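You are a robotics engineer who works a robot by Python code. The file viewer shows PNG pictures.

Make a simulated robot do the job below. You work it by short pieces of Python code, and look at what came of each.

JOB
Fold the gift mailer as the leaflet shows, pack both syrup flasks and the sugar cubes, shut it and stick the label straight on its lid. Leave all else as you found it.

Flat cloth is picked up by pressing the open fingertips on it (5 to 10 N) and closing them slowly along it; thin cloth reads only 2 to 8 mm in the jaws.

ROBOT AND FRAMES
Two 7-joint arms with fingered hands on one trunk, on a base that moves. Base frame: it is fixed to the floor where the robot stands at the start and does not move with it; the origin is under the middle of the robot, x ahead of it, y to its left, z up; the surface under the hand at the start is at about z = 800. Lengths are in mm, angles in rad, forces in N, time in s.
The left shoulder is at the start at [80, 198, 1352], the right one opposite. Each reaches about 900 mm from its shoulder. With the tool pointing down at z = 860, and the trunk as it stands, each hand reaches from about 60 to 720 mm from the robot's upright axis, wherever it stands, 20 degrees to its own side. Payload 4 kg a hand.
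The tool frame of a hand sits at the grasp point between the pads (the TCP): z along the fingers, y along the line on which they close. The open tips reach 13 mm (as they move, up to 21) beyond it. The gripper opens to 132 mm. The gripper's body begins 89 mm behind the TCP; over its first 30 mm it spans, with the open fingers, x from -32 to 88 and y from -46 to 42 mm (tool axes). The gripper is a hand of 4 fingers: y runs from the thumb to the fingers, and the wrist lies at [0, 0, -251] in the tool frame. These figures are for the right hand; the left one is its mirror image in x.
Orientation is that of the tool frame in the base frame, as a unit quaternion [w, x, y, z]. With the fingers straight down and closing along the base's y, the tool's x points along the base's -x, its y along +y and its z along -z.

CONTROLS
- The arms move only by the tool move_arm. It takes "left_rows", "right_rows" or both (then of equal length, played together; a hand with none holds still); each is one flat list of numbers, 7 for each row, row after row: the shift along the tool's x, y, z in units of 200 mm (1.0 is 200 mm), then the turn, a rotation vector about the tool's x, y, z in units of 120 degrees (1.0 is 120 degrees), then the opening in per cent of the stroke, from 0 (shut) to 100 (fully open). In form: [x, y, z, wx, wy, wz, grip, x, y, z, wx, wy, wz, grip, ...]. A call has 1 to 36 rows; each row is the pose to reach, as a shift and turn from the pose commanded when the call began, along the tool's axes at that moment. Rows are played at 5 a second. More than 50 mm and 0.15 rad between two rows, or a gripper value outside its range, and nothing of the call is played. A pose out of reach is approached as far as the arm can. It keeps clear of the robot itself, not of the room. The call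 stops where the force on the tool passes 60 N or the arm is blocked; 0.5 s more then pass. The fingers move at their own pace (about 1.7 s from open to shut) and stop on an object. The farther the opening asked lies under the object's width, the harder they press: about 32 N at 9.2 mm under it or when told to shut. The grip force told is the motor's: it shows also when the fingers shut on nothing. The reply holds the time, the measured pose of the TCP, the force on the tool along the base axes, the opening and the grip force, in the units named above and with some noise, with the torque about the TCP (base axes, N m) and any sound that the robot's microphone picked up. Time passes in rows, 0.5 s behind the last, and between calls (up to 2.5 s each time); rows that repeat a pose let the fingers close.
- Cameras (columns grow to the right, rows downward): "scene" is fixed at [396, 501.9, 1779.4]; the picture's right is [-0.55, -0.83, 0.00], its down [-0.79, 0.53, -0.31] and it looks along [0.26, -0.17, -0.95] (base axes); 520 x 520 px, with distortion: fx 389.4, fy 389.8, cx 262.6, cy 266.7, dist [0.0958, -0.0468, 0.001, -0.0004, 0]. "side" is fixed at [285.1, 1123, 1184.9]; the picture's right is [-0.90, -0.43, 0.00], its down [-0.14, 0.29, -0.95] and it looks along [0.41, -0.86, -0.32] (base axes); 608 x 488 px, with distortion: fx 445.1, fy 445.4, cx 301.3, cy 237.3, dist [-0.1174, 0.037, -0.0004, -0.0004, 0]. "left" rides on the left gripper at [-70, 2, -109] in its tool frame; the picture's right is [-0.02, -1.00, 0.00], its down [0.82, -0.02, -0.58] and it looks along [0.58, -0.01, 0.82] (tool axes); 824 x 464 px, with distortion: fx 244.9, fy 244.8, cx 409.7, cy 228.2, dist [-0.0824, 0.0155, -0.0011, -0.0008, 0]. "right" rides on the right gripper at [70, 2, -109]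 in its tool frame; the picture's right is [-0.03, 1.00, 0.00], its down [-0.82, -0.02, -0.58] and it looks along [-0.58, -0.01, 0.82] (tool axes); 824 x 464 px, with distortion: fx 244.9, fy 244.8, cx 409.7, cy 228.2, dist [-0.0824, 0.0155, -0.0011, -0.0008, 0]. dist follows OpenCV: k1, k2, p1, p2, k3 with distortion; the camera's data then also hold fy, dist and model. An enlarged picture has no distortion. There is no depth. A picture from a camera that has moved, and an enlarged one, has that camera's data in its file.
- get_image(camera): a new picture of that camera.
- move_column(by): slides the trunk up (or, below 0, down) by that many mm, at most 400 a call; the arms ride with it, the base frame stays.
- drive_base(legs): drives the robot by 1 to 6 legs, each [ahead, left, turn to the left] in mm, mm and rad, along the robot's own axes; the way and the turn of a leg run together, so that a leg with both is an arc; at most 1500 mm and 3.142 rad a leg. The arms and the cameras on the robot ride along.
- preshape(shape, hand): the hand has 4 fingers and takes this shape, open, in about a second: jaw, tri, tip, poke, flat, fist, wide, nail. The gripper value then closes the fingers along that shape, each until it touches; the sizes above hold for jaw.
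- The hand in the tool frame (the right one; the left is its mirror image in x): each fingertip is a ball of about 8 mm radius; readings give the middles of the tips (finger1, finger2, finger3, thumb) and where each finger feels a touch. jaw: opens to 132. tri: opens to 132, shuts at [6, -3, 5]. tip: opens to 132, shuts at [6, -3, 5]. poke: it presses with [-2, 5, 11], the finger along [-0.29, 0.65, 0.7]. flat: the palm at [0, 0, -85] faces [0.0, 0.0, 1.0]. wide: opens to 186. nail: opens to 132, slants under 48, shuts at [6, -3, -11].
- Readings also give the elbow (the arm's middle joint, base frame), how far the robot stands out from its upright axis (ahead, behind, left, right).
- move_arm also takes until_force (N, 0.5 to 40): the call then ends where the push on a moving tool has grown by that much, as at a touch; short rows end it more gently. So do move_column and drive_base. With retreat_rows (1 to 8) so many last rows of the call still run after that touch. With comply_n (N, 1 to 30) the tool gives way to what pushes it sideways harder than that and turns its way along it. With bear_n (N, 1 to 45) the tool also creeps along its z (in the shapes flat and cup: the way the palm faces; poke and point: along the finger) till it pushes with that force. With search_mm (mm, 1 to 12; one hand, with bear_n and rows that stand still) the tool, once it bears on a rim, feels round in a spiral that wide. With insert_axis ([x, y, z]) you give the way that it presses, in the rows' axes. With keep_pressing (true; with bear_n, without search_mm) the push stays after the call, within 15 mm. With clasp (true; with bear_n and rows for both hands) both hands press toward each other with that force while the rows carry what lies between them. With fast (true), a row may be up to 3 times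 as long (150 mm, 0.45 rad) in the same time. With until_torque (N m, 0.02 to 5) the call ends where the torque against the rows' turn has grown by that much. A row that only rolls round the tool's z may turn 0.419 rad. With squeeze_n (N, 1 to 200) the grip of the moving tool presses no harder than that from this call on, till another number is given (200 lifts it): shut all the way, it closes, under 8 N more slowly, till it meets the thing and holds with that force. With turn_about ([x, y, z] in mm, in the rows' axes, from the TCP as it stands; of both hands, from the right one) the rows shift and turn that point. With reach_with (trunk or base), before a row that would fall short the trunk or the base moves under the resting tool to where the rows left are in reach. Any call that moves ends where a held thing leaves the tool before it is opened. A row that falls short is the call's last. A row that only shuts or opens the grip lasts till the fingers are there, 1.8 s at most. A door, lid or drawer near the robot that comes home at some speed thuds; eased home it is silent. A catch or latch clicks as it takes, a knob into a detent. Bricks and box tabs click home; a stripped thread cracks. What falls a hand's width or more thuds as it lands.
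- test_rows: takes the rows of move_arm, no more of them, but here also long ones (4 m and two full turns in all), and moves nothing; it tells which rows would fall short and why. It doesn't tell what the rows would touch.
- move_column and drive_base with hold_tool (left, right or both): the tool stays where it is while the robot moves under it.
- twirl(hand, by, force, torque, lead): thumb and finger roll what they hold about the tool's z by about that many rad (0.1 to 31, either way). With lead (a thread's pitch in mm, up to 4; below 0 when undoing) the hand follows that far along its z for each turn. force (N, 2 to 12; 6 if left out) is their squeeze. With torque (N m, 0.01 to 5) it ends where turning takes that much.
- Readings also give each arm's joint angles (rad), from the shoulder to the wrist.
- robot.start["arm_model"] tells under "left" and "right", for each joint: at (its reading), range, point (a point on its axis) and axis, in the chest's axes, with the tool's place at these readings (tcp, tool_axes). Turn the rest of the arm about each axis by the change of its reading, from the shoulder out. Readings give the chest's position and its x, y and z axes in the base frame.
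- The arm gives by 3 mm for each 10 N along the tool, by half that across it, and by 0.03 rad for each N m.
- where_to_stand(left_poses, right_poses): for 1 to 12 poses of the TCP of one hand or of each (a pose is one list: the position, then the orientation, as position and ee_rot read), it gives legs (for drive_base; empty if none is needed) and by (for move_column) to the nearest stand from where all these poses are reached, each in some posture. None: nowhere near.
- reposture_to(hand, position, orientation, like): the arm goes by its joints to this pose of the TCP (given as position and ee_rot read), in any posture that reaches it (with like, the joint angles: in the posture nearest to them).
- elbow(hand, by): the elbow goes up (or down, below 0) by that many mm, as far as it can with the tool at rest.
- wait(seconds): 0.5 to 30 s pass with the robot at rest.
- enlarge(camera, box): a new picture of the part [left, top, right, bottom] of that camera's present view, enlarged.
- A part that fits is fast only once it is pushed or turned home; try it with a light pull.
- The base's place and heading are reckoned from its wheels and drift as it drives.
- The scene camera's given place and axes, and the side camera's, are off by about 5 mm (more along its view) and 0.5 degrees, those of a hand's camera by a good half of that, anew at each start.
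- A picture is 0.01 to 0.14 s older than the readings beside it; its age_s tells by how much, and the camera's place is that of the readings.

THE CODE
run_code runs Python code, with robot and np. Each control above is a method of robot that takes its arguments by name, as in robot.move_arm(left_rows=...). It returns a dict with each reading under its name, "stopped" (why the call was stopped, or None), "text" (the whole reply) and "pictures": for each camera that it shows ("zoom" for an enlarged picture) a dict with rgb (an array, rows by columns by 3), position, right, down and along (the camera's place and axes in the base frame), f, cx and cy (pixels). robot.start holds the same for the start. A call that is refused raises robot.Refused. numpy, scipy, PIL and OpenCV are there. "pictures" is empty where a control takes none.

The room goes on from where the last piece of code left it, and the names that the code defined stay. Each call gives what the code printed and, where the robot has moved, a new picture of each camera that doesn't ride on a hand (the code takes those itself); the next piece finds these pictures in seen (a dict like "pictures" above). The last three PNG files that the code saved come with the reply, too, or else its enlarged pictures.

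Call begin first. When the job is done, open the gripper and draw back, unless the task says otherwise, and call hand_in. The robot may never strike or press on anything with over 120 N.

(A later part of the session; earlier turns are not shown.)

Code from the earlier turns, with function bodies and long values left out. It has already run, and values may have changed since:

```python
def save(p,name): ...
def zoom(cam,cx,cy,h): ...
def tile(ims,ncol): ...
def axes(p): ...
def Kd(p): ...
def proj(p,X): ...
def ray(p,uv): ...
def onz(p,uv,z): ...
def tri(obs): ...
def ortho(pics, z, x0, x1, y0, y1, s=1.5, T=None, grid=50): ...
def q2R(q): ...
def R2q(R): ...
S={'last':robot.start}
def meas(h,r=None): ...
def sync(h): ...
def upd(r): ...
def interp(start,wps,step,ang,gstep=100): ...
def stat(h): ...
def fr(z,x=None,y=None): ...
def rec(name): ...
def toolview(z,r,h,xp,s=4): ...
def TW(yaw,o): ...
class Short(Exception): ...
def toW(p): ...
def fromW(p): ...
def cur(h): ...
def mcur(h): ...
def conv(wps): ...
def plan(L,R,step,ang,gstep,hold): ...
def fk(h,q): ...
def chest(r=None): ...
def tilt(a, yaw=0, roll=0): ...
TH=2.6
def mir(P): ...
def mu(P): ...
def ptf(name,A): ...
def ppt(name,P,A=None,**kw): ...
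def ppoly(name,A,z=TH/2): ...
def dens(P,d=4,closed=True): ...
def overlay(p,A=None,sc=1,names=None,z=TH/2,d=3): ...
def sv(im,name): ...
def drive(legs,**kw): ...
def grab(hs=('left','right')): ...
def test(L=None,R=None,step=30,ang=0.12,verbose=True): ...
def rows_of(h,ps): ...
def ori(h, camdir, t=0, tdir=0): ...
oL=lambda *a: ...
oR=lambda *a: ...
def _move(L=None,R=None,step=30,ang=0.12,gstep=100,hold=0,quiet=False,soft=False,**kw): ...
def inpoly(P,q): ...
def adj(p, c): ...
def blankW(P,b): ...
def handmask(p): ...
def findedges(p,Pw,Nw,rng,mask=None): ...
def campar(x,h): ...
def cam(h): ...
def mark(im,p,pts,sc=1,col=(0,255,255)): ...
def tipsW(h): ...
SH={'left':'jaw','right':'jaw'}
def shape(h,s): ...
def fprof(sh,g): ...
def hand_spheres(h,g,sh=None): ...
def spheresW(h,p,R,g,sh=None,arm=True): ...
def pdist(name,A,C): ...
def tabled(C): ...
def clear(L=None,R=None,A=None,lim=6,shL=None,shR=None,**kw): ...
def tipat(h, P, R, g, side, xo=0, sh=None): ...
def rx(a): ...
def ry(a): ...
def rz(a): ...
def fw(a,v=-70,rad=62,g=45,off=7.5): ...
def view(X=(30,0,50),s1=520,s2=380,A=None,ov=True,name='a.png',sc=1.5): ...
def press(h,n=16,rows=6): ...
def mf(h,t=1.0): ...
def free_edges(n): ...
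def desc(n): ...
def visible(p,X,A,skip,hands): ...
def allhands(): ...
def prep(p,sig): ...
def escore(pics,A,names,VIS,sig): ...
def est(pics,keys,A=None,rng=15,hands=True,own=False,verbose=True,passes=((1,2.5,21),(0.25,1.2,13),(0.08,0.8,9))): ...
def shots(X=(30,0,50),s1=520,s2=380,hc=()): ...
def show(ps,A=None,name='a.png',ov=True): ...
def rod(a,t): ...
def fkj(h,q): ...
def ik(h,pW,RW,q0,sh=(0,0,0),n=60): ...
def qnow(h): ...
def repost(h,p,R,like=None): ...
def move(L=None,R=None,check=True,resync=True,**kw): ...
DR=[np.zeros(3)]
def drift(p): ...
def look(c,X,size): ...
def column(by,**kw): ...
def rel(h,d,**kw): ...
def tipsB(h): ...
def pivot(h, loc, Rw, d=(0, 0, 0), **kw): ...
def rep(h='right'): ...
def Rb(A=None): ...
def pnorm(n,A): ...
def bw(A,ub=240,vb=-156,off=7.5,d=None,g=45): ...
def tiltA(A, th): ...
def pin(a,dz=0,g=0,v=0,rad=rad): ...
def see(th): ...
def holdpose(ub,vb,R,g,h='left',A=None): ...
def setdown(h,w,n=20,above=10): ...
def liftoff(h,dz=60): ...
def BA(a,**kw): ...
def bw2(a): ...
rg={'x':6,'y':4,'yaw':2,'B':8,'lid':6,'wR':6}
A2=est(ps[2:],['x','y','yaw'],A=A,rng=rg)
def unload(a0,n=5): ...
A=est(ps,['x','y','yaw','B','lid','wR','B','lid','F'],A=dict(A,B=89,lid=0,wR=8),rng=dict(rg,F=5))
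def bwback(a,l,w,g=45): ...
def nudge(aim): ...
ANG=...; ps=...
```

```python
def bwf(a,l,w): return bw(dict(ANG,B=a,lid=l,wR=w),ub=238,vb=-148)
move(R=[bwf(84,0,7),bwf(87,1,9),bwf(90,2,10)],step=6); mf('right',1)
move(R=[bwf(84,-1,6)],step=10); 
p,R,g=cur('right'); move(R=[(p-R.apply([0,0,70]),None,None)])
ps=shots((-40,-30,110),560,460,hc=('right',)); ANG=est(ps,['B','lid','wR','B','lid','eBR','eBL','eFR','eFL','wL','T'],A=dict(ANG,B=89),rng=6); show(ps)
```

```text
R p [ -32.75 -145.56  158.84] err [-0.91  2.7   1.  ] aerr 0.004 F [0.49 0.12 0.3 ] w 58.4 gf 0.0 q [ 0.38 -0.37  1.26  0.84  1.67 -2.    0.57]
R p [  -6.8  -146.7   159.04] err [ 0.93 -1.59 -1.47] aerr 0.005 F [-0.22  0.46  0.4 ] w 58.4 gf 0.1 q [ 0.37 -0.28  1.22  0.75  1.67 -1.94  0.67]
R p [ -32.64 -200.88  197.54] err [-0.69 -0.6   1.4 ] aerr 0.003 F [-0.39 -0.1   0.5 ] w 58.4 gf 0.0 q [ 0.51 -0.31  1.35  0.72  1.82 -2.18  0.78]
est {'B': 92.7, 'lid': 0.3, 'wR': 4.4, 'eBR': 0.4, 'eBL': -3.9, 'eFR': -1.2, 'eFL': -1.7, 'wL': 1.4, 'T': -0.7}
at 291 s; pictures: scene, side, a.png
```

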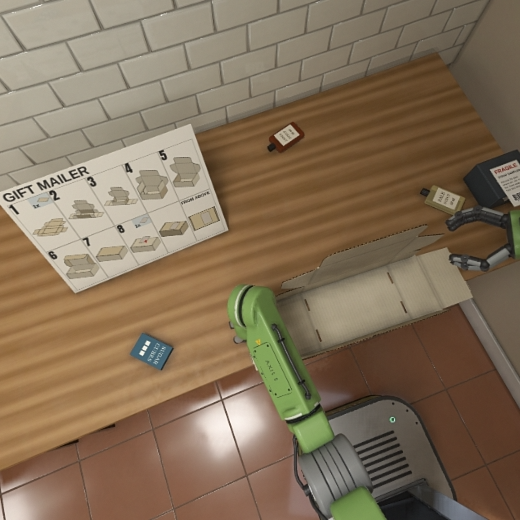

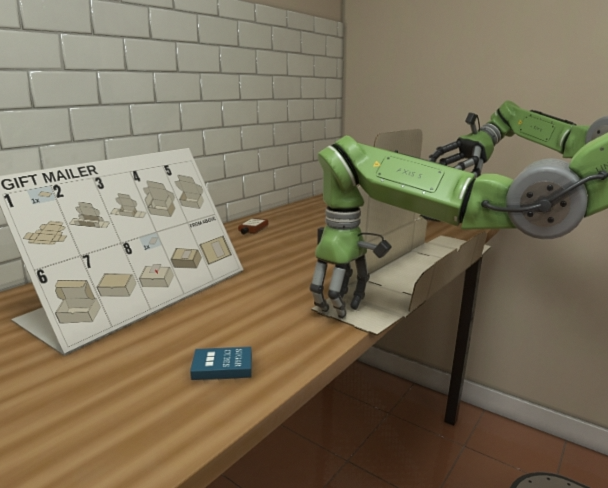

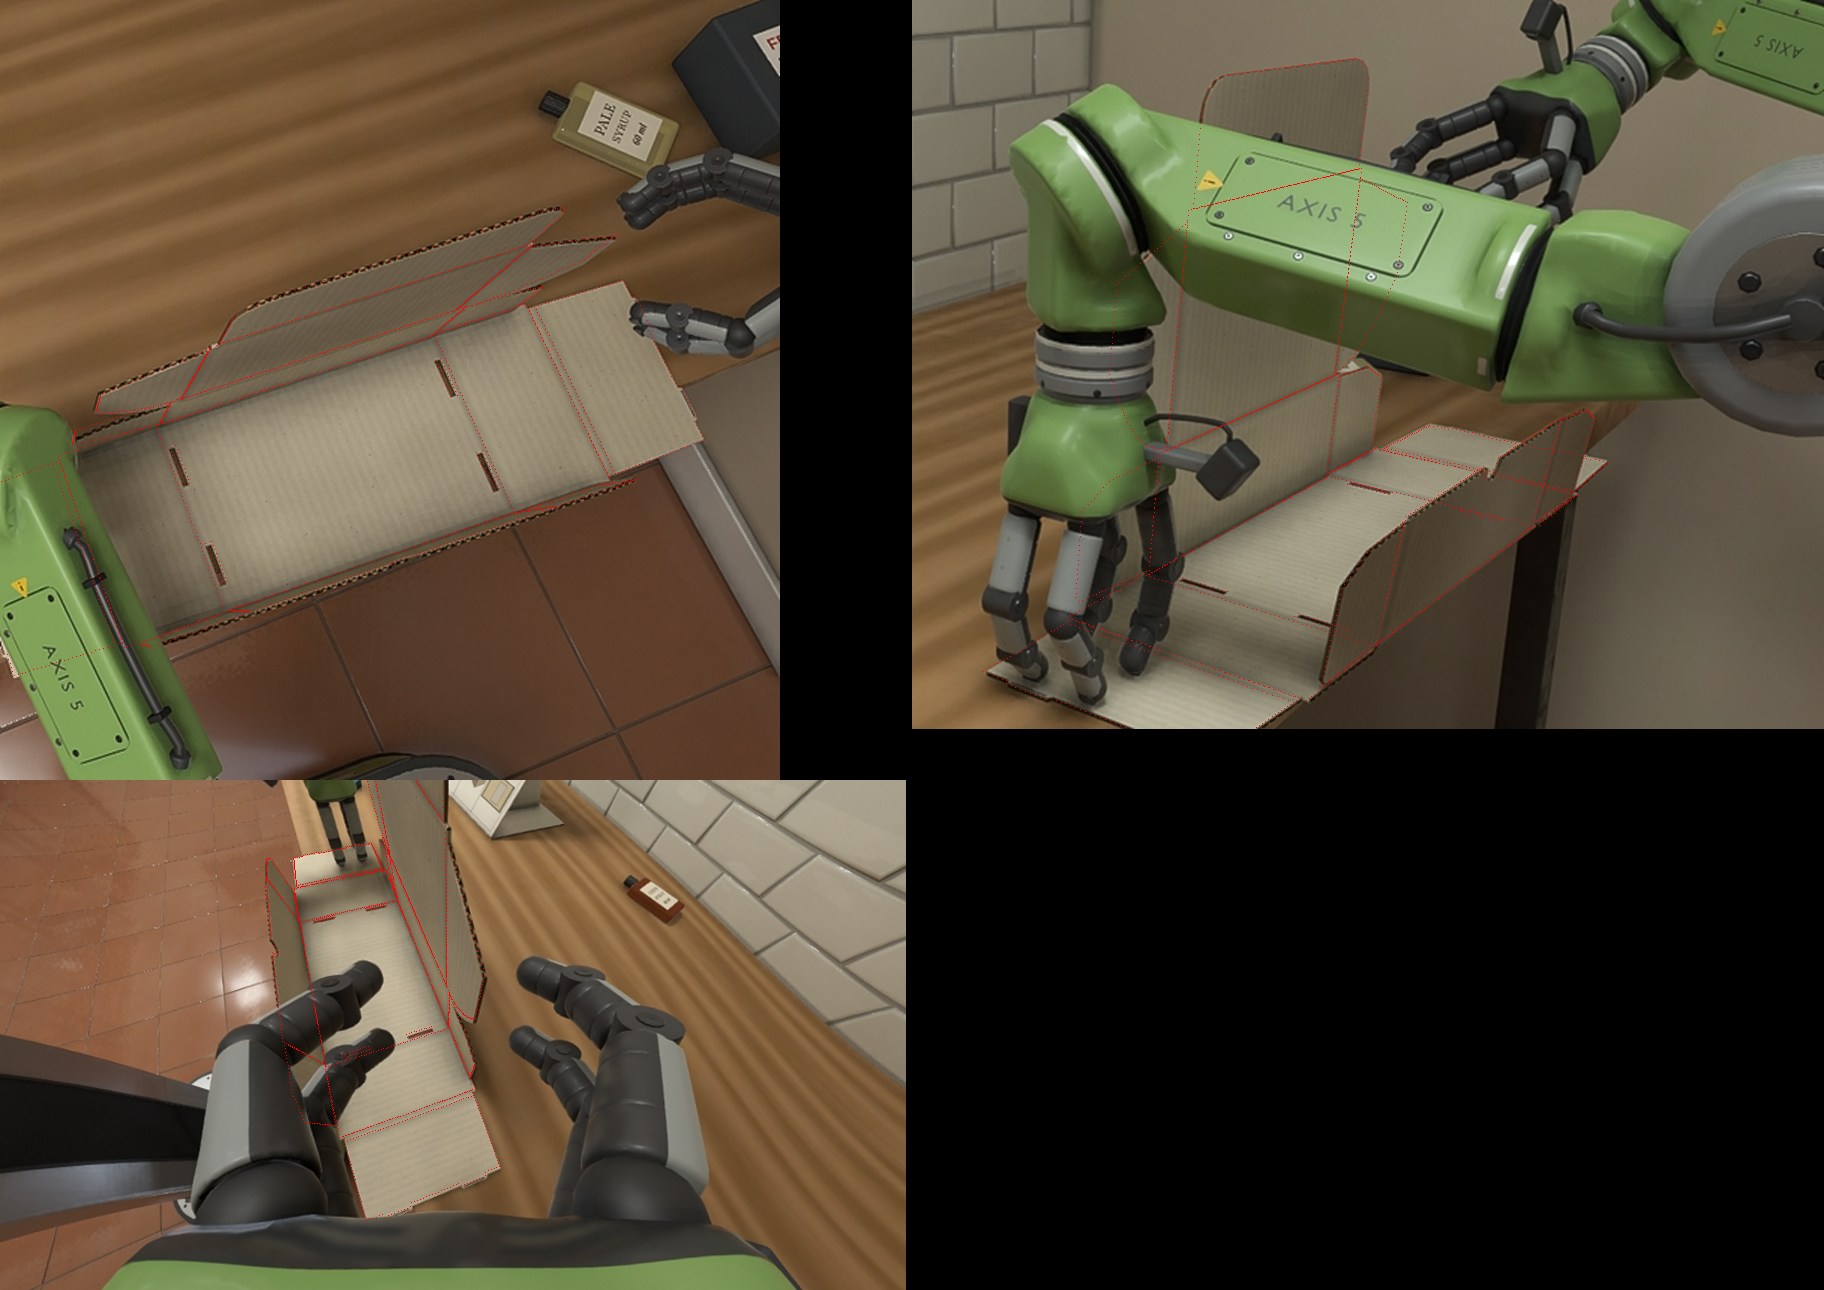

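```python
for k_ in('eBR','eBL','eFR','eFL','wL','T'): ANG[k_]=0.
def dirv(hd,t): return np.array([np.sin(np.radians(t))*np.cos(np.radians(hd)),np.sin(np.radians(t))*np.sin(np.radians(hd)),-np.cos(np.radians(t))])
def hv(hd): return np.array([np.cos(np.radians(hd)),np.sin(np.radians(hd)),0.])
def push(h,panel,A,uv,R,g,side,face=-1,gap=0):
    t=fprof(SH[h],g)[2]; sides=(side,) if side else (1,-1)
    T=R.apply([[x,s_*t[0],t[1]] for x in(18,-18) for s_ in sides]); n=pnorm(panel,A)*face
    P=ppt(panel,[uv[0],uv[1],0 if face<0 else TH],A); m=T.mean(0); dep=((T-m)@n).min()
    return (P+n*(7.5+gap-dep)-m,R,g)
def HND(s): return 'left' if s>0 else 'right'
def OTH(s): return 'right' if s>0 else 'left'
def SD(s): return 'L' if s>0 else 'R'
def KW(s,w): return {SD(s):w}
def earB(s,e,gap=0):
    A=dict(ANG,B=90,**{'eB'+SD(s):e}); hd=np.interp(e,[0,60,125],[72,68,62])
    R=Rb()*fr(dirv(-s*hd,55),y=hv(-s*(hd-90)))
    return push(HND(s),'eB'+SD(s),A,(76.7+28,s*(118.3+np.interp(e,[0,90],[52,50]))),R,28,1,gap=gap),A
def earF(s,e,gap=0):
    A=dict(ANG,F=90,**{'eF'+SD(s):e}); hd=np.interp(e,[0,60,125],[25,65,98]); t=np.interp(e,[0,60,125],[32,40,45])
    R=Rb()*fr(dirv(-s*hd,t),y=hv(-s*(hd-90)) if False else -hv(-s*hd))
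    return push(HND(s),'eF'+SD(s),A,(-76.7-26,s*(118.3+46)),R,0,0,gap=gap),A
def holder(s,ub=-6,vb=50,g=45):  # hand of side s holds the floor on its own half
    return holdpose(ub,s*vb,ori(HND(s),-s*179),g,HND(s))
def chk(s,w,A,other,lim=6):
    kw={SD(s):w,SD(-s):other}; return [c for c in clear(A=A,lim=lim,**kw) if c.startswith(SD(s)+'.') or c.startswith('HANDS')]
HL=holder(1); print(clear(L=HL,lim=10))
q=qnow('right')
for e in(0,30,60,90,110,128):
    w,A=earB(-1,e); q,er,_=ik('right',w[0],w[1],q); print('B',e,w[0],q,round(er,3),chk(-1,w,A,HL))
sav=dict(ANG); ANG['eBR']=92
for e in(0,30,60,90,110,128):
    w,A=earF(-1,e); q,er,_=ik('right',w[0],w[1],q); print('F',e,w[0],q,round(er,3),chk(-1,w,A,HL))
ANG=sav
```

```text
['L.dist+-base 5', 'L.dist--base 5', 'L.tip+-base 0', 'L.tip--base 0', 'L.dist+-table 7', 'L.dist--table 7', 'L.tip+-table 3', 'L.tip--table 3']
B 0 [  -8.57 -171.15   32.29] [ 0.4  -0.    0.85  0.55  1.54 -1.84  0.41] 0.0 ['R.dist+-eBR 3', 'R.tip+-eBR 0', 'R.tip--oR 4']
B 30 [ -36.81 -167.37   32.29] [ 0.42 -0.18  0.96  0.65  1.54 -1.85  0.44] 0.0 ['R.dist+-eBR 5', 'R.tip+-eBR -0', 'R.tip+-oR 4', 'R.tip--oR 4']
B 60 [ -56.15 -154.75   32.29] [ 0.41 -0.33  1.02  0.74  1.53 -1.81  0.46] 0.0 ['R.dist+-eBR 6', 'R.tip+-eBR 0', 'R.tip+-oR 4', 'R.tip--oR 4']
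B 90 [ -69.05 -132.95   32.29] [ 0.37 -0.46  1.07  0.84  1.49 -1.72  0.48] 0.0 ['R.tip--base 5', 'R.dist+-eBR 5', 'R.tip+-eBR 0', 'R.tip+-oR 4', 'R.tip--oR 4']
B 110 [ -71.91 -114.71   32.29] [ 0.31 -0.53  1.08  0.9   1.46 -1.63  0.49] 0.0 ['R.tip--base 4', 'R.body-eFR -1', 'R.mid--eFR 3', 'R.prox--eFR 3', 'R.dist+-eBR 4', 'R.tip+-eBR 0', 'R.tip+-oR 4']
B 128 [-68.91 -97.53  32.29] [ 0.26 -0.55  1.08  0.93  1.42 -1.55  0.51] 0.0 ['R.tip+-base 4', 'R.tip--base 4', 'R.mid--F 5', 'R.prox--F 5', 'R.body-eFR -2', 'R.prox--eFR 5', 'R.dist+-eBR 2', 'R.tip+-eBR 0']
F 0 [-171.22 -166.77   32.12] [ 0.14 -1.14  1.18  1.54  0.68 -1.3   2.88] 0.001 ['R.dist--eFR -8', 'R.mid--eFR -8', 'R.tip--eFR -0']
F 30 [-142.7  -171.22   31.9 ] [ 0.33 -0.93  1.19  1.34  1.03 -1.57  2.45] 0.0 ['R.dist--eFR -7', 'R.mid--eFR -7', 'R.tip--eFR -0']
F 60 [-116.69 -159.66   31.65] [ 0.36 -0.66  1.17  1.07  1.27 -1.84  2.24] 0.0 ['R.dist--eFR -6', 'R.mid--eFR -5', 'R.tip--eFR -0']
F 90 [-101.92 -140.7    31.5 ] [ 0.31 -0.43  1.13  0.86  1.4  -2.01  2.14] 0.0 ['R.dist--eFR -5', 'R.mid--eFR -4', 'R.tip--eFR -0']
F 110 [ -97.35 -126.84   31.4 ] [ 0.27 -0.29  1.08  0.73  1.47 -2.12  2.08] 0.0 ['R.dist--eFR -4', 'R.mid--eFR -3', 'R.tip--eFR 0', 'R.dist--eBR 3', 'R.mid--eBR 2', 'R.tip--eBR 5']
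F 128 [ -96.82 -113.53   31.32] [ 0.23 -0.19  1.04  0.65  1.52 -2.2   2.04] 0.0 ['R.dist--eFR -3', 'R.mid--eFR -2', 'R.tip--eFR -0', 'R.dist+-eBR 4', 'R.cam-wR 4']
at 291 s; pictures: none, as the robot has not moved
```

```python
def settle(h,panel,A,w,face=-1,gap=0):
    p,R,g=w; s,lab=hand_spheres(h,g); n=pnorm(panel,A)*face; Rp,tp=ptf(panel,A)
    C0=R.apply(s[:,:3]); m=np.array([l[:3] in('tip','dis','mid') for l in lab])
    p=np.array(p,float)+n*20
    for _ in range(30):
        d=(pdist(panel,A,C0[m]+p)-s[m,3]).min()-gap
        if d<0.05: break
        p=p-n*min(d,5)
    return (p,R,g)
def earB(s,e,gap=0):
    nm='eB'+SD(s); A=dict(ANG,B=90,**{nm:e}); hd=np.interp(e,[0,60,90,125],[72,70,76,80])
    R=Rb()*fr(dirv(-s*hd,55),y=hv(-s*(hd-90)))
    return push(HND(s),nm,A,(76.7+29,s*(118.3+np.interp(e,[0,90],[52,50]))),R,28,1,gap=gap),A
def earF(s,e,gap=0):
    nm='eF'+SD(s); A=dict(ANG,F=90,**{nm:e}); hd=np.interp(e,[0,60,125],[45,75,100]); t=np.interp(e,[0,60,125],[45,55,58])
    R=Rb()*fr(dirv(-s*hd,t),y=hv(-s*(hd-90)))
    w=push(HND(s),nm,A,(-76.7-29,s*(118.3+np.interp(e,[0,90],[56,44]))),R,0,0)
    return settle(HND(s),nm,A,w,gap=gap),A
q=qnow('right')
for e in(0,30,60,90,110,128):
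    w,A=earB(-1,e); q,er,_=ik('right',w[0],w[1],q); print('B',e,w[0],q,round(er,3),chk(-1,w,A,HL))
sav=dict(ANG); ANG['eBR']=92
for e in(0,30,60,90,110,128):
    w,A=earF(-1,e); q,er,_=ik('right',w[0],w[1],q); print('F',e,w[0],q,round(er,3),chk(-1,w,A,HL))
ANG=sav
```

```text
B 0 [  -8.57 -171.15   33.29] [ 0.4  -0.01  0.85  0.55  1.54 -1.84  0.41] 0.0 ['R.dist+-eBR 3', 'R.tip+-eBR -0', 'R.tip--oR 5']
B 30 [ -36.75 -167.91   33.29] [ 0.42 -0.17  0.95  0.64  1.55 -1.87  0.44] 0.0 ['R.dist+-eBR 5', 'R.tip+-eBR -0', 'R.tip+-oR 5', 'R.tip--oR 5']
B 60 [ -56.22 -155.89   33.29] [ 0.41 -0.3   1.02  0.72  1.54 -1.85  0.46] 0.0 ['R.dist+-eBR 6', 'R.tip+-eBR 0', 'R.tip+-oR 5', 'R.tip--oR 5']
B 90 [ -70.04 -138.45   33.29] [ 0.38 -0.29  1.02  0.7   1.57 -1.93  0.45] 0.0 ['R.dist+-eBR 4', 'R.tip+-eBR 0', 'R.tip+-oR 5', 'R.tip--oR 5']
B 110 [ -73.21 -121.38   33.29] [ 0.34 -0.29  1.02  0.7   1.57 -1.93  0.45] 0.0 ['R.tip--base 5', 'R.dist+-eBR 2', 'R.tip+-eBR 0', 'R.tip+-oR 5', 'R.tip--oR 6']
B 128 [ -69.81 -104.82   33.29] [ 0.29 -0.27  1.01  0.69  1.57 -1.91  0.45] 0.0 ['R.tip+-base 5', 'R.tip--base 5', 'R.dist+-eBR 0', 'R.mid+-eBR 5', 'R.tip+-eBR -0']
F 0 [-179.06 -178.17   34.32] [ 0.54 -1.11  1.25  1.33  1.24 -1.56  0.57] 0.0 ['R.dist+-eFR -0', 'R.mid+-eFR 0']
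F 30 [-143.81 -180.17   33.95] [ 0.56 -0.8   1.24  1.02  1.45 -1.83  0.49] 0.0 ['R.dist+-eFR 0', 'R.mid+-eFR 2', 'R.tip+-eFR 1']
F 60 [-117.59 -166.7    33.56] [ 0.5  -0.47  1.17  0.73  1.61 -2.04  0.43] 0.001 ['R.dist+-eFR 1', 'R.tip+-eFR 0', 'R.tip--eFR 3', 'R.tip+-oR 5', 'R.tip--oR 5']
F 90 [-103.65 -144.84   33.44] [ 0.41 -0.25  1.08  0.56  1.67 -2.15  0.4 ] 0.0 ['R.dist+-eFR 4', 'R.dist--eFR 2', 'R.tip+-eFR 1', 'R.tip--eFR 0', 'R.tip+-oR 5', 'R.tip--oR 5']
F 110 [ -98.6  -129.34   33.37] [ 0.35 -0.11  1.    0.46  1.7  -2.22  0.38] 0.0 ['R.dist--eFR 1', 'R.tip+-eFR 3', 'R.tip--eFR 0', 'R.dist+-eBR 1', 'R.mid+-eBR 1', 'R.tip+-oR 5', 'R.tip--oR 5']
F 128 [ -98.76 -114.7    33.31] [ 0.31 -0.02  0.95  0.4   1.72 -2.27  0.36] 0.0 ['R.tip+-base 5', 'R.tip--base 5', 'R.dist--eFR -0', 'R.mid--eFR 4', 'R.tip+-eFR 6', 'R.tip--eFR 0', 'R.dist+-eBR 2', 'R.mid+-eBR -8', 'R.tip+-oR 6', 'R.tip--oR 5']
at 291 s; pictures: none, as the robot has not moved
```

```python
def earF(s,e,gap=0):
    nm='eF'+SD(s); A=dict(ANG,F=90,**{nm:e}); hd=np.interp(e,[0,60,125],[66,80,92]); t=np.interp(e,[0,60,125],[42,54,57])
    R=Rb()*fr(dirv(-s*hd,t),y=hv(-s*(hd-90)))
    w=push(HND(s),nm,A,(-76.7-29,s*(118.3+np.interp(e,[0,50,90],[62,54,44]))),R,0,0)
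    return settle(HND(s),nm,A,w,gap=gap),A
liftoff('left',110)
move(R=[(cur('right')[0]+[20,-50,-20],None,None)])
drive([[-50,0,0]])
HL=holder(1)
move(L=[(HL[0]+[-5,0,110],HL[1],45)])
ps=shots((-60,0,80),560,420,hc=('left','right'))
def recal(ps,keys=(),rng=None,A=None):
    global ANG
    r=dict({'x':6,'y':5,'yaw':1.5},**(rng or {})); A1=est(ps[:2],['x','y','yaw']+list(keys),A=A,rng=r); A2=est(ps[2:],['x','y','yaw'],A=A1,rng={'x':5,'y':5,'yaw':1})
    d=np.array([A2['x']-A1['x'],A2['y']-A1['y'],0])*0.8; DR[0]=DR[0]+d; ANG=dict(A1,x=A1['x']+d[0],y=A1['y']+d[1]); print('drift',DR[0])
recal(ps,['F','B'],{'F':5,'B':5})
HL=holder(1); setdown('left',HL,22)
w,_=earB(-1,0,8); out=(w[0]-w[1].apply([0,0,60]),w[1],w[2]); print(chk(-1,out,ANG,HL),chk(-1,w,ANG,HL))
move(R=[(out[0]+[0,-20,50],out[1],out[2]),out]); move(R=[w],step=12)
for e in(30,60,90):
    move(R=[earB(-1,b)[0] for b in np.arange(e-25,e+1,5)],resync=False,quiet=True); print(e,mf('right',.5),S['last'].get('right_touch'))
ps=shots((-50,-100,50),340,300,hc=('right',)); A=est(ps,['B','eBR','B'],A=dict(ANG,eBR=88),rng={'B':6,'eBR':12}); show(ps,A)
```

```text
R p [ -12.05 -251.91  177.04] err [-0.1  -1.63  0.9 ] aerr 0.004 F [ 0.85 -0.1  -0.2 ] w 58.4 gf 0.1 q [ 0.59 -0.07  1.2   0.56  1.84 -2.22  0.7 ]
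base [-613.68    2.52] 0.05523823978174924 None []
L p [-73.84  45.27 122.84] err [ 3.51 -1.38 -2.91] aerr 0.011 F [-0.07 -0.12 -1.1 ] w 58.8 gf 0.1 q [-0.33  0.08  1.1   0.69  0.9  -2.4  -0.33]
est {'x': -68.6, 'y': -2.9, 'yaw': -1.1, 'F': 82.4, 'B': 92.3}
est {'x': -65.0, 'y': -4.2, 'yaw': -1.1}
drift [ 0.75  0.17 -0.1 ]
L p [-71.1   44.62  15.74] err [0. 0. 0.] aerr 0.000 F [-7.08  2.35 23.2 ] w 57.3 gf 0.1 q [-0.32  0.16  0.77  0.72  0.67 -2.01 -0.58]
[] ['R.tip--oR 5']
R p [ -13.31 -217.59   68.44] err [1.05 0.49 0.74] aerr 0.003 F [-0.63  0.05 -0.4 ] w 36.9 gf 0.0 q [ 0.45  0.29  0.71  0.41  1.57 -1.92  0.43]
R p [   1.59 -172.85   33.54] err [-0.14 -1.21  0.25] aerr 0.003 F [ 0.24 -0.15 -0.1 ] w 37.0 gf 0.0 q [ 0.35  0.35  0.58  0.4   1.51 -1.74  0.33]
30 [ 1.43 -0.53  0.18] [[19.4, 20.1, 6.1], [-18.4, 18.8, 5.7], None, None]
60 [ 6.6  -4.62  0.77] [[20.7, 23.5, 7.9], None, None, None]
90 [-0.67 -1.02  0.46] [[23.2, 29.5, 15.4], None, None, None]
est {'B': 88.4, 'eBR': 90.6}
at 311 s; pictures: scene, side, a.png
```

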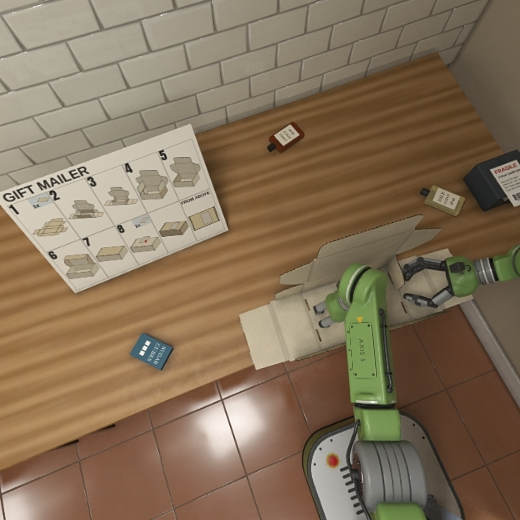

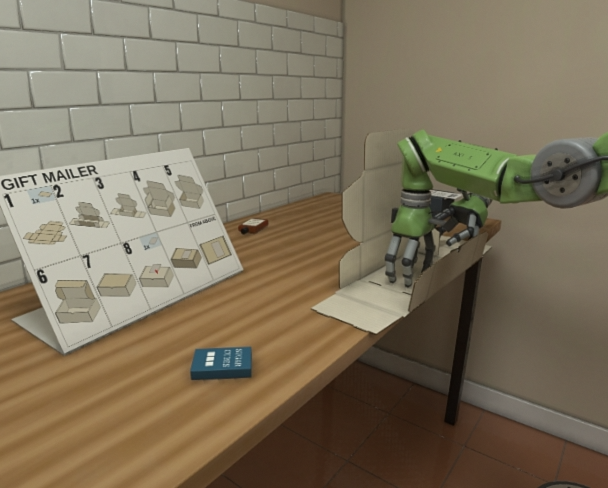

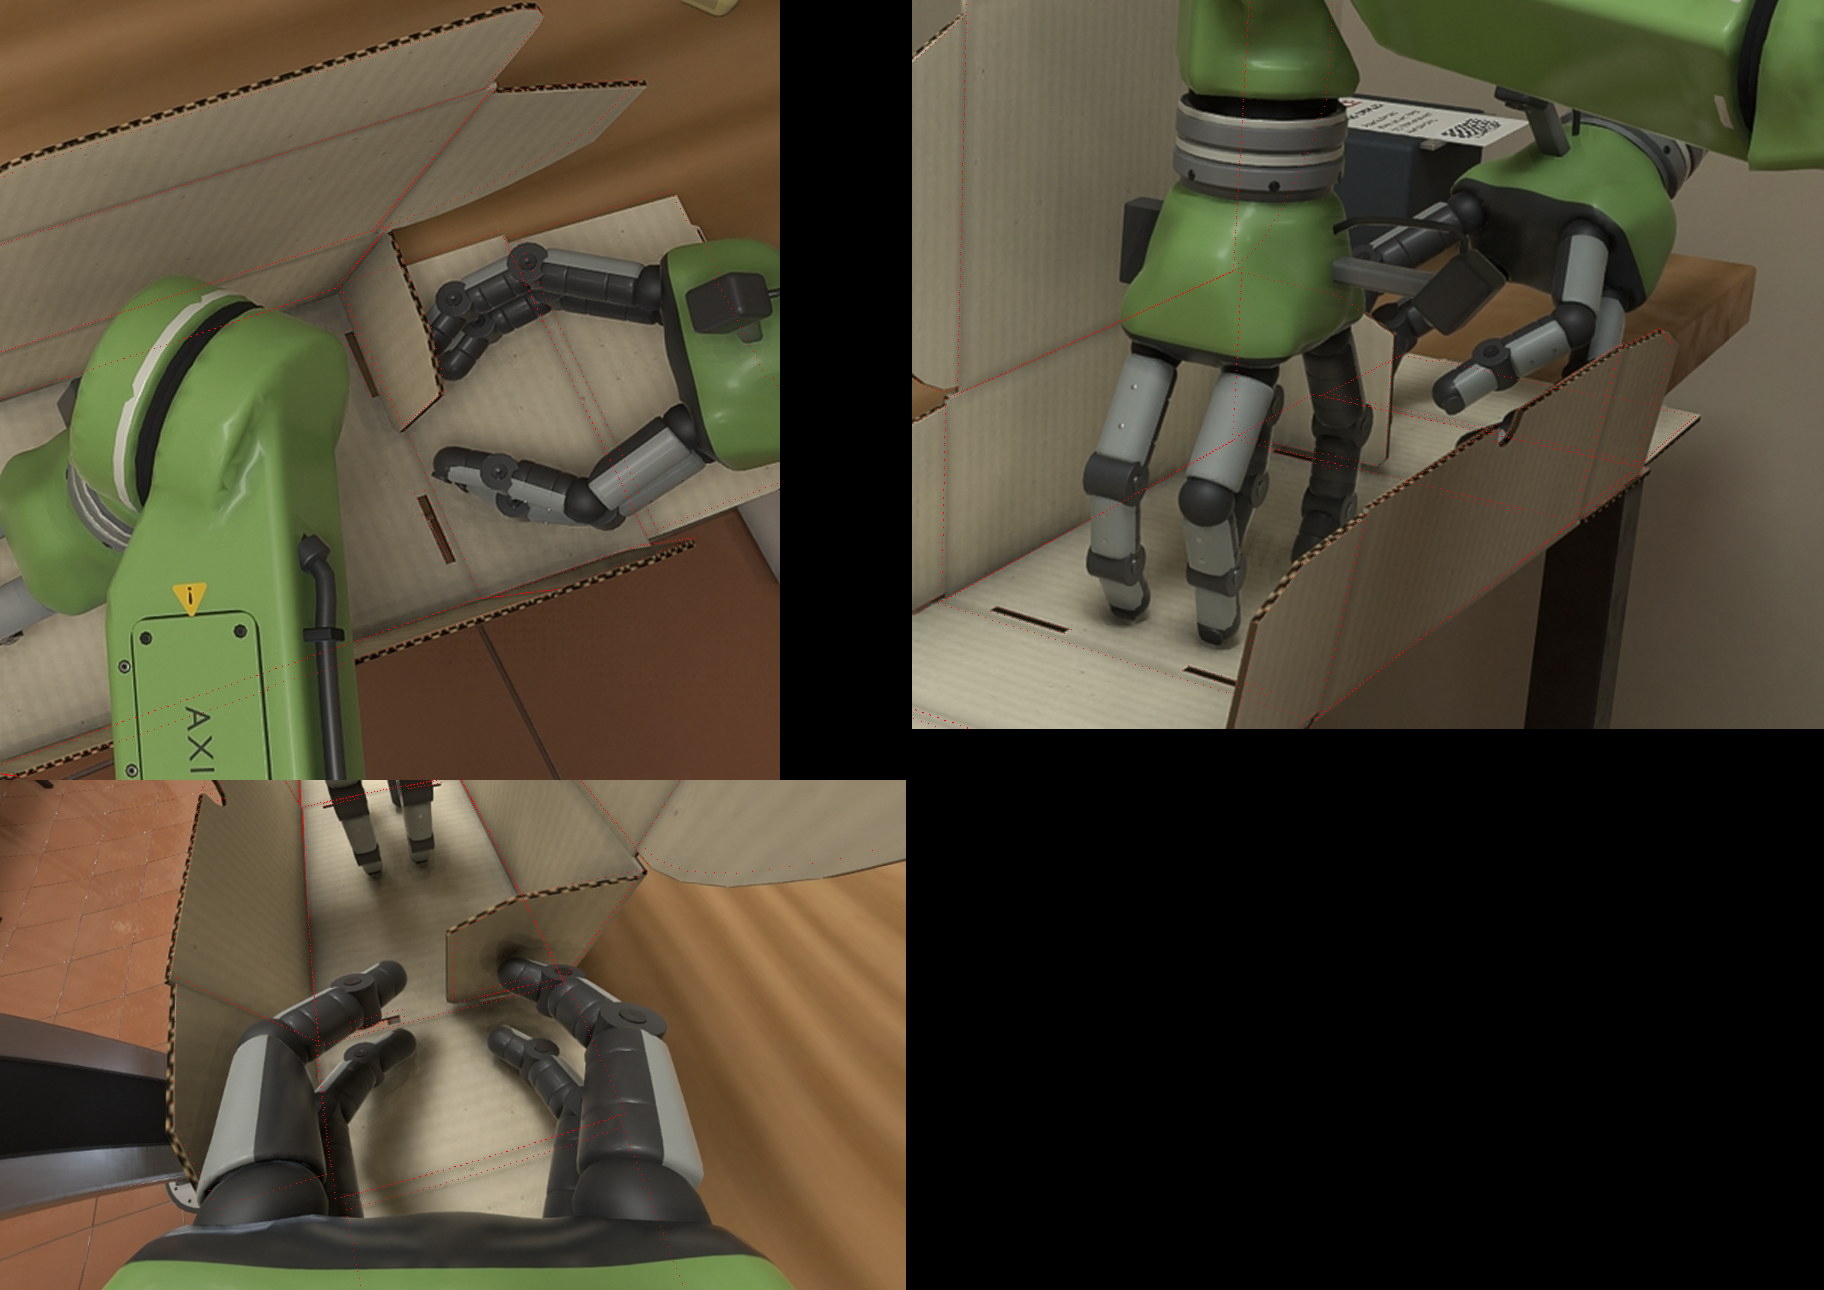

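```python
move(R=[earB(-1,b)[0] for b in np.arange(95,124,4)],resync=False,quiet=True); print(mf('right',1),S['last'].get('right_touch'))
ps=shots((-50,-100,50),340,300,hc=('right',)); A=est(ps,['B','eBR','B'],A=dict(ANG,B=86,eBR=122),rng={'B':6,'eBR':12})
move(R=[earB(-1,b)[0] for b in np.arange(118,74,-6)],resync=False,quiet=True); print(mf('right',.5),S['last'].get('right_touch'))
ps=shots((-50,-100,50),340,300,hc=('right',)); A=est(ps,['B','eBR','B','eBR'],A=dict(ANG,B=88,eBR=90),rng={'B':6,'eBR':12}); show(ps,A)
```

```text
[-0.21 -0.8  -0.15] [[23.0, 26.4, 15.3], None, None, None]
est {'B': 86.7, 'eBR': 121.7}
[-0.06 -0.38  0.55] None
est {'B': 86.0, 'eBR': 84.0}
at 317 s; pictures: scene, side, a.png
```

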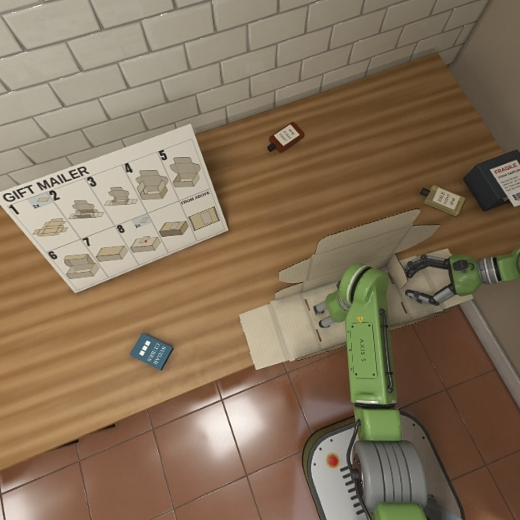

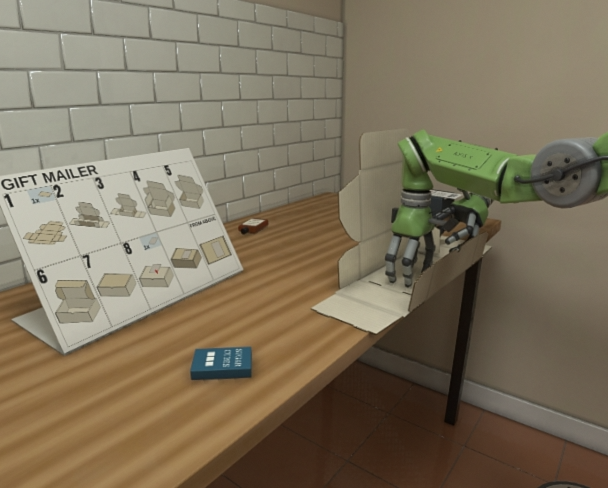

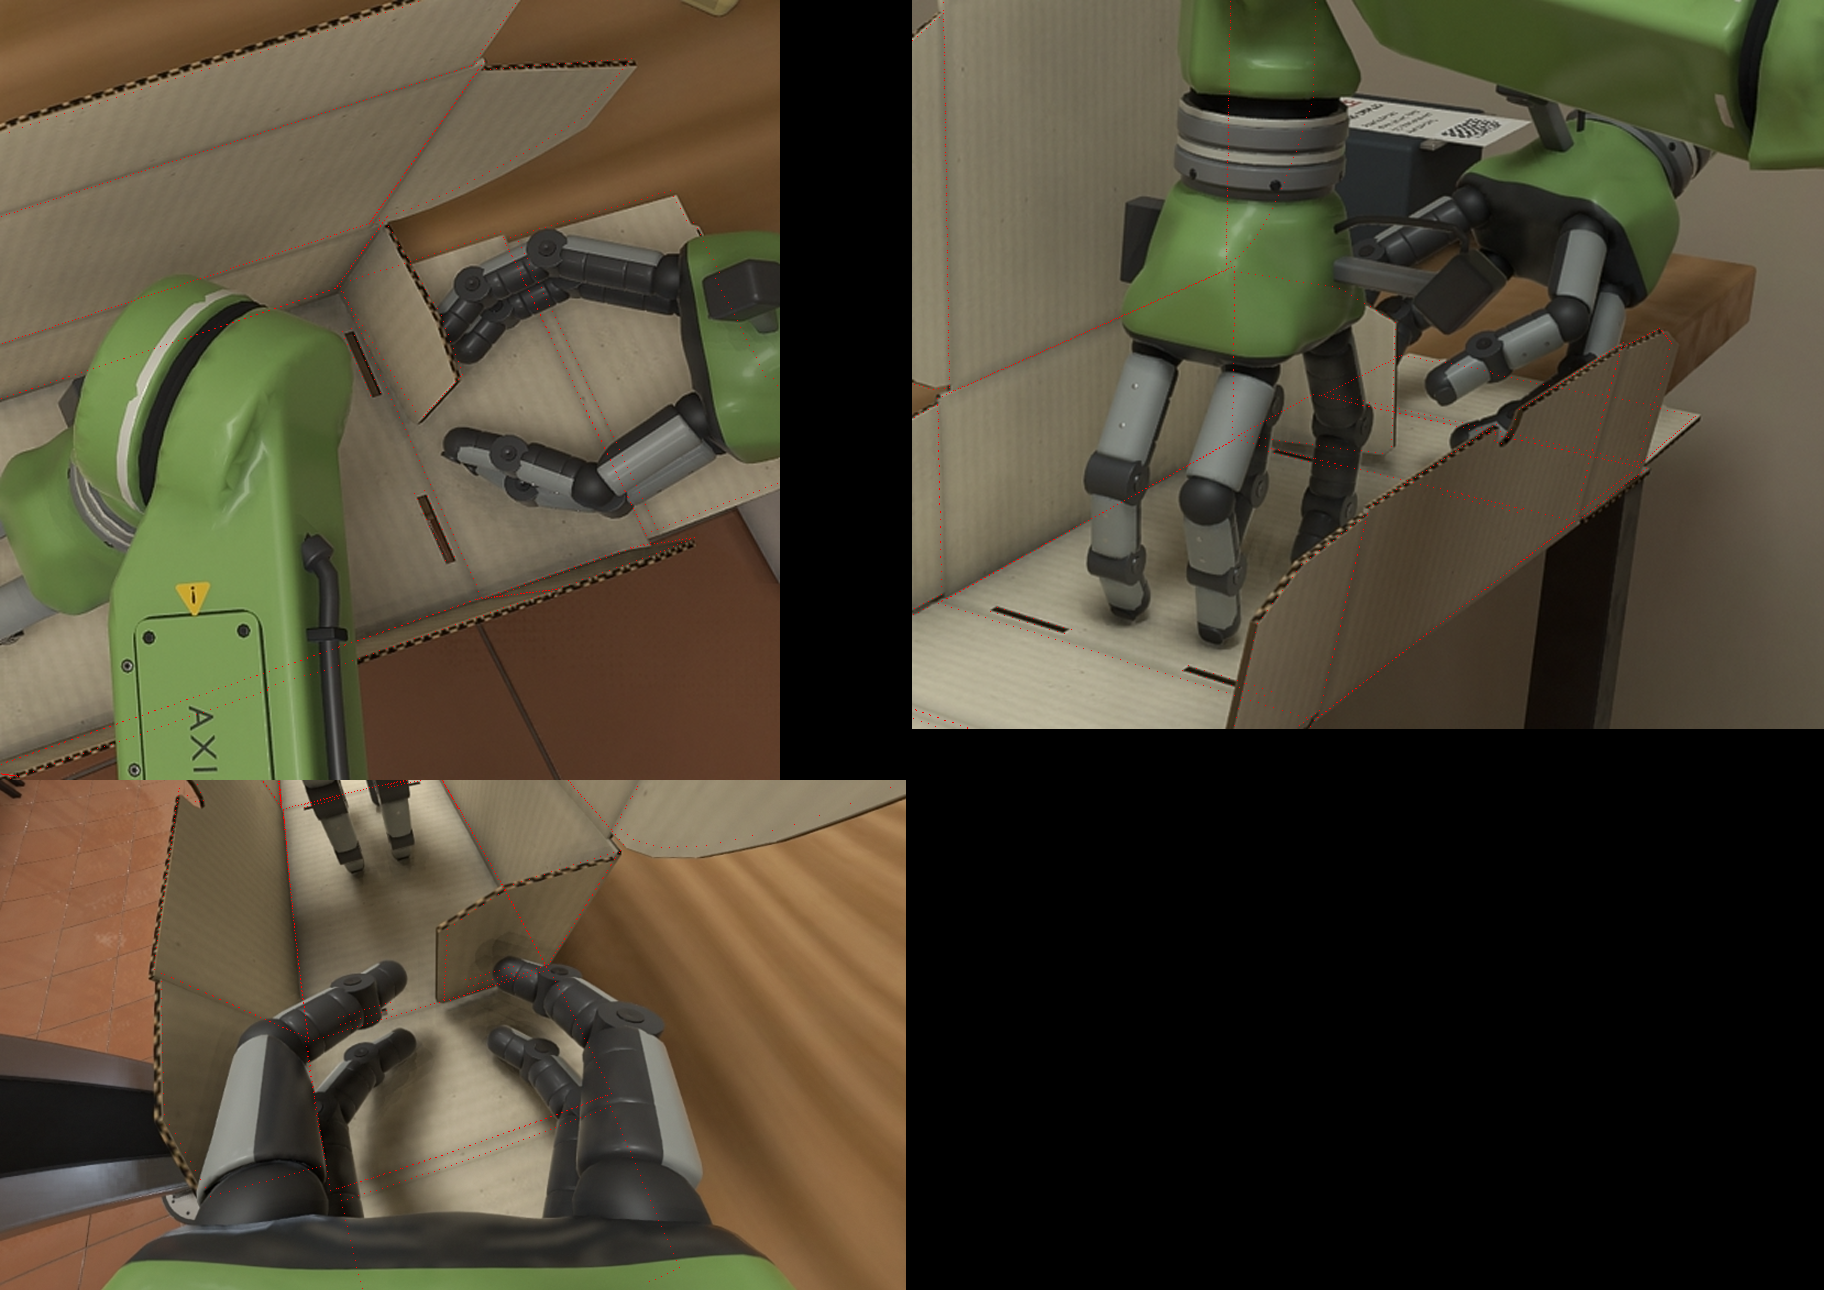

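```python
ANG['B']=86
move(R=[earB(-1,b)[0] for b in list(np.arange(85,128,6))+[129.5]],resync=False,quiet=True); print(mf('right',1),S['last'].get('right_touch'))
move(R=[earB(-1,b)[0] for b in np.arange(124,78,-7)],resync=False,quiet=True)
p,R,g=cur('right'); move(R=[(p+[0,-45,10],None,None)])
ps=shots((-50,-100,50),340,300,hc=('right',)); ANG=est(ps,['B','eBR','B','eBR'],A=dict(ANG,eBR=92),rng={'B':4,'eBR':10})
w,_=earF(-1,0,10); p,R,g=cur('right')
path=[(p+[0,-45,45],R,0),(np.array([w[0][0],p[1]-45,p[2]+40]),w[1],0),(w[0]+[-4,-25,5],w[1],0),w]
for a_,b_ in zip([(p,R,g)]+path[:-1],path):
    for t in(0.33,0.66,1): print(chk(-1,(a_[0]+(b_[0]-a_[0])*t,b_[1],0),ANG,cur('left')),end='')
test(R=path+[earF(-1,b)[0] for b in(30,60,90,128)])
```

```text
[-0.24 -0.6   0.22] [[23.1, 25.5, 14.1], None, None, None]
R p [ -65.74 -188.85   42.34] err [-0.72  0.69 -0.95] aerr 0.003 F [-0.1   0.39 -0.1 ] w 37.0 gf 0.1 q [ 0.44  0.02  0.86  0.53  1.58 -1.96  0.43]
est {'B': 85.6, 'eBR': 93.4}
[][][][][][][][][][]['R.dist+-eFR 2', 'R.mid+-eFR 2']['R.dist+-eFR 0', 'R.mid+-eFR -2']TEST 17 rows: ['every row is in reach']
at 323 s; pictures: scene, side, 581_zoom.png, 582_zoom.png
```

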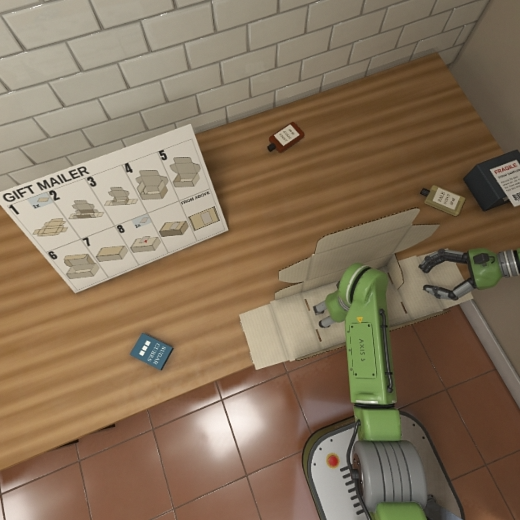

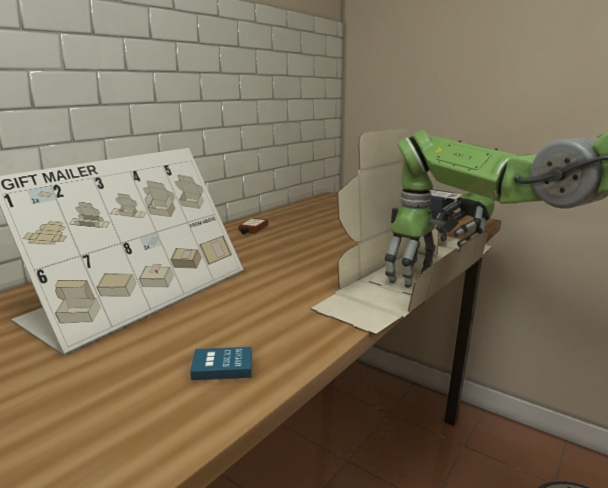

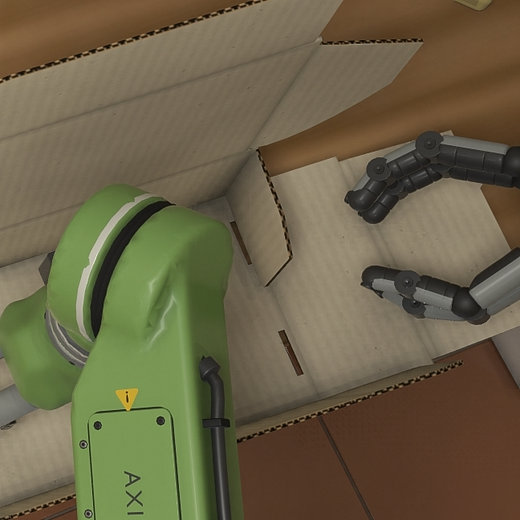

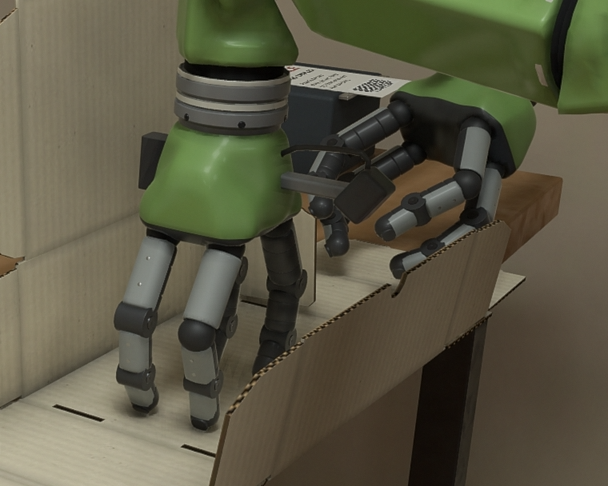

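```python
def do_earF(s,top=129):
    h=HND(s); w,_=earF(s,0,10); w=(w[0]+[-10,0,0],w[1],0); p,R,g=cur(h)
    path=[(p+[0,s*45,45],R,0),(np.array([w[0][0],p[1]+s*45,p[2]+40]),w[1],0),(w[0]+[-4,s*25,5],w[1],0),w]
    move(**KW(s,path[:3]),squeeze_n=5); move(**KW(s,[w,earF(s,0)[0]]),step=8)
    for e in(30,60,90):
        move(**KW(s,[earF(s,b)[0] for b in np.arange(e-25,e+1,5)]),resync=False,quiet=True); print(e,mf(h,.5),S['last'].get(h+'_touch'))
    move(**KW(s,[earF(s,b)[0] for b in list(np.arange(95,top-2,4))+[top]]),resync=False,quiet=True); print(mf(h,1),S['last'].get(h+'_touch'))
    nm='eF'+SD(s); X=(-80,s*100,50)
    ps=shots(X,340,300,hc=(h,)); A=est(ps,['F',nm,'F'],A=dict(ANG,F=87,**{nm:top-2}),rng={'F':6,nm:12})
    move(**KW(s,[earF(s,b)[0] for b in np.arange(top-6,78,-7)]),resync=False,quiet=True)
    p,R,g=cur(h); move(**KW(s,[(p+[0,s*35,10],None,None)]))
    ps=shots(X,340,300,hc=(h,)); A=est(ps,['F',nm,'F',nm,'eB'+SD(s),'B'],A=dict(A,**{nm:90}),rng={'F':5,nm:12,'eB'+SD(s):5,'B':3}); show(ps,A); return A
A=do_earF(-1)
```

```text
R p [-199.67 -210.57   41.74] err [ 1.05 -0.08  2.22] aerr 0.006 F [-0.44 -0.73  0.  ] w 0.2 gf 5.4 q [ 0.57 -0.71  1.25  1.03  1.42 -2.05  0.59]
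R p [-182.11 -183.5    33.64] err [-0.49  2.08 -0.88] aerr 0.005 F [-1.21 -0.1   0.5 ] w 0.2 gf 5.0 q [ 0.47 -0.68  1.21  1.03  1.36 -1.94  0.6 ]
30 [-0.73 -0.69  0.22] [[23.4, 25.4, -3.0], None, None, None]
60 [-1.11 -0.83 -0.03] None
90 [-0.36 -0.85  0.32] None
[-0.11 -0.95  0.21] [[20.0, 36.4, -15.0], None, None, None]
est {'F': 81.8, 'eFR': 122.4}
R p [-102.7  -189.43   44.34] err [ 0.43 -1.78  0.78] aerr 0.006 F [-0.97 -0.24  0.4 ] w 0.2 gf 4.6 q [ 0.46  0.01  0.92  0.47  1.66 -2.15  0.42]
est {'F': 79.1, 'eFR': 86.0, 'eBR': 94.0, 'B': 86.9}
at 339 s; pictures: scene, side, a.png
```

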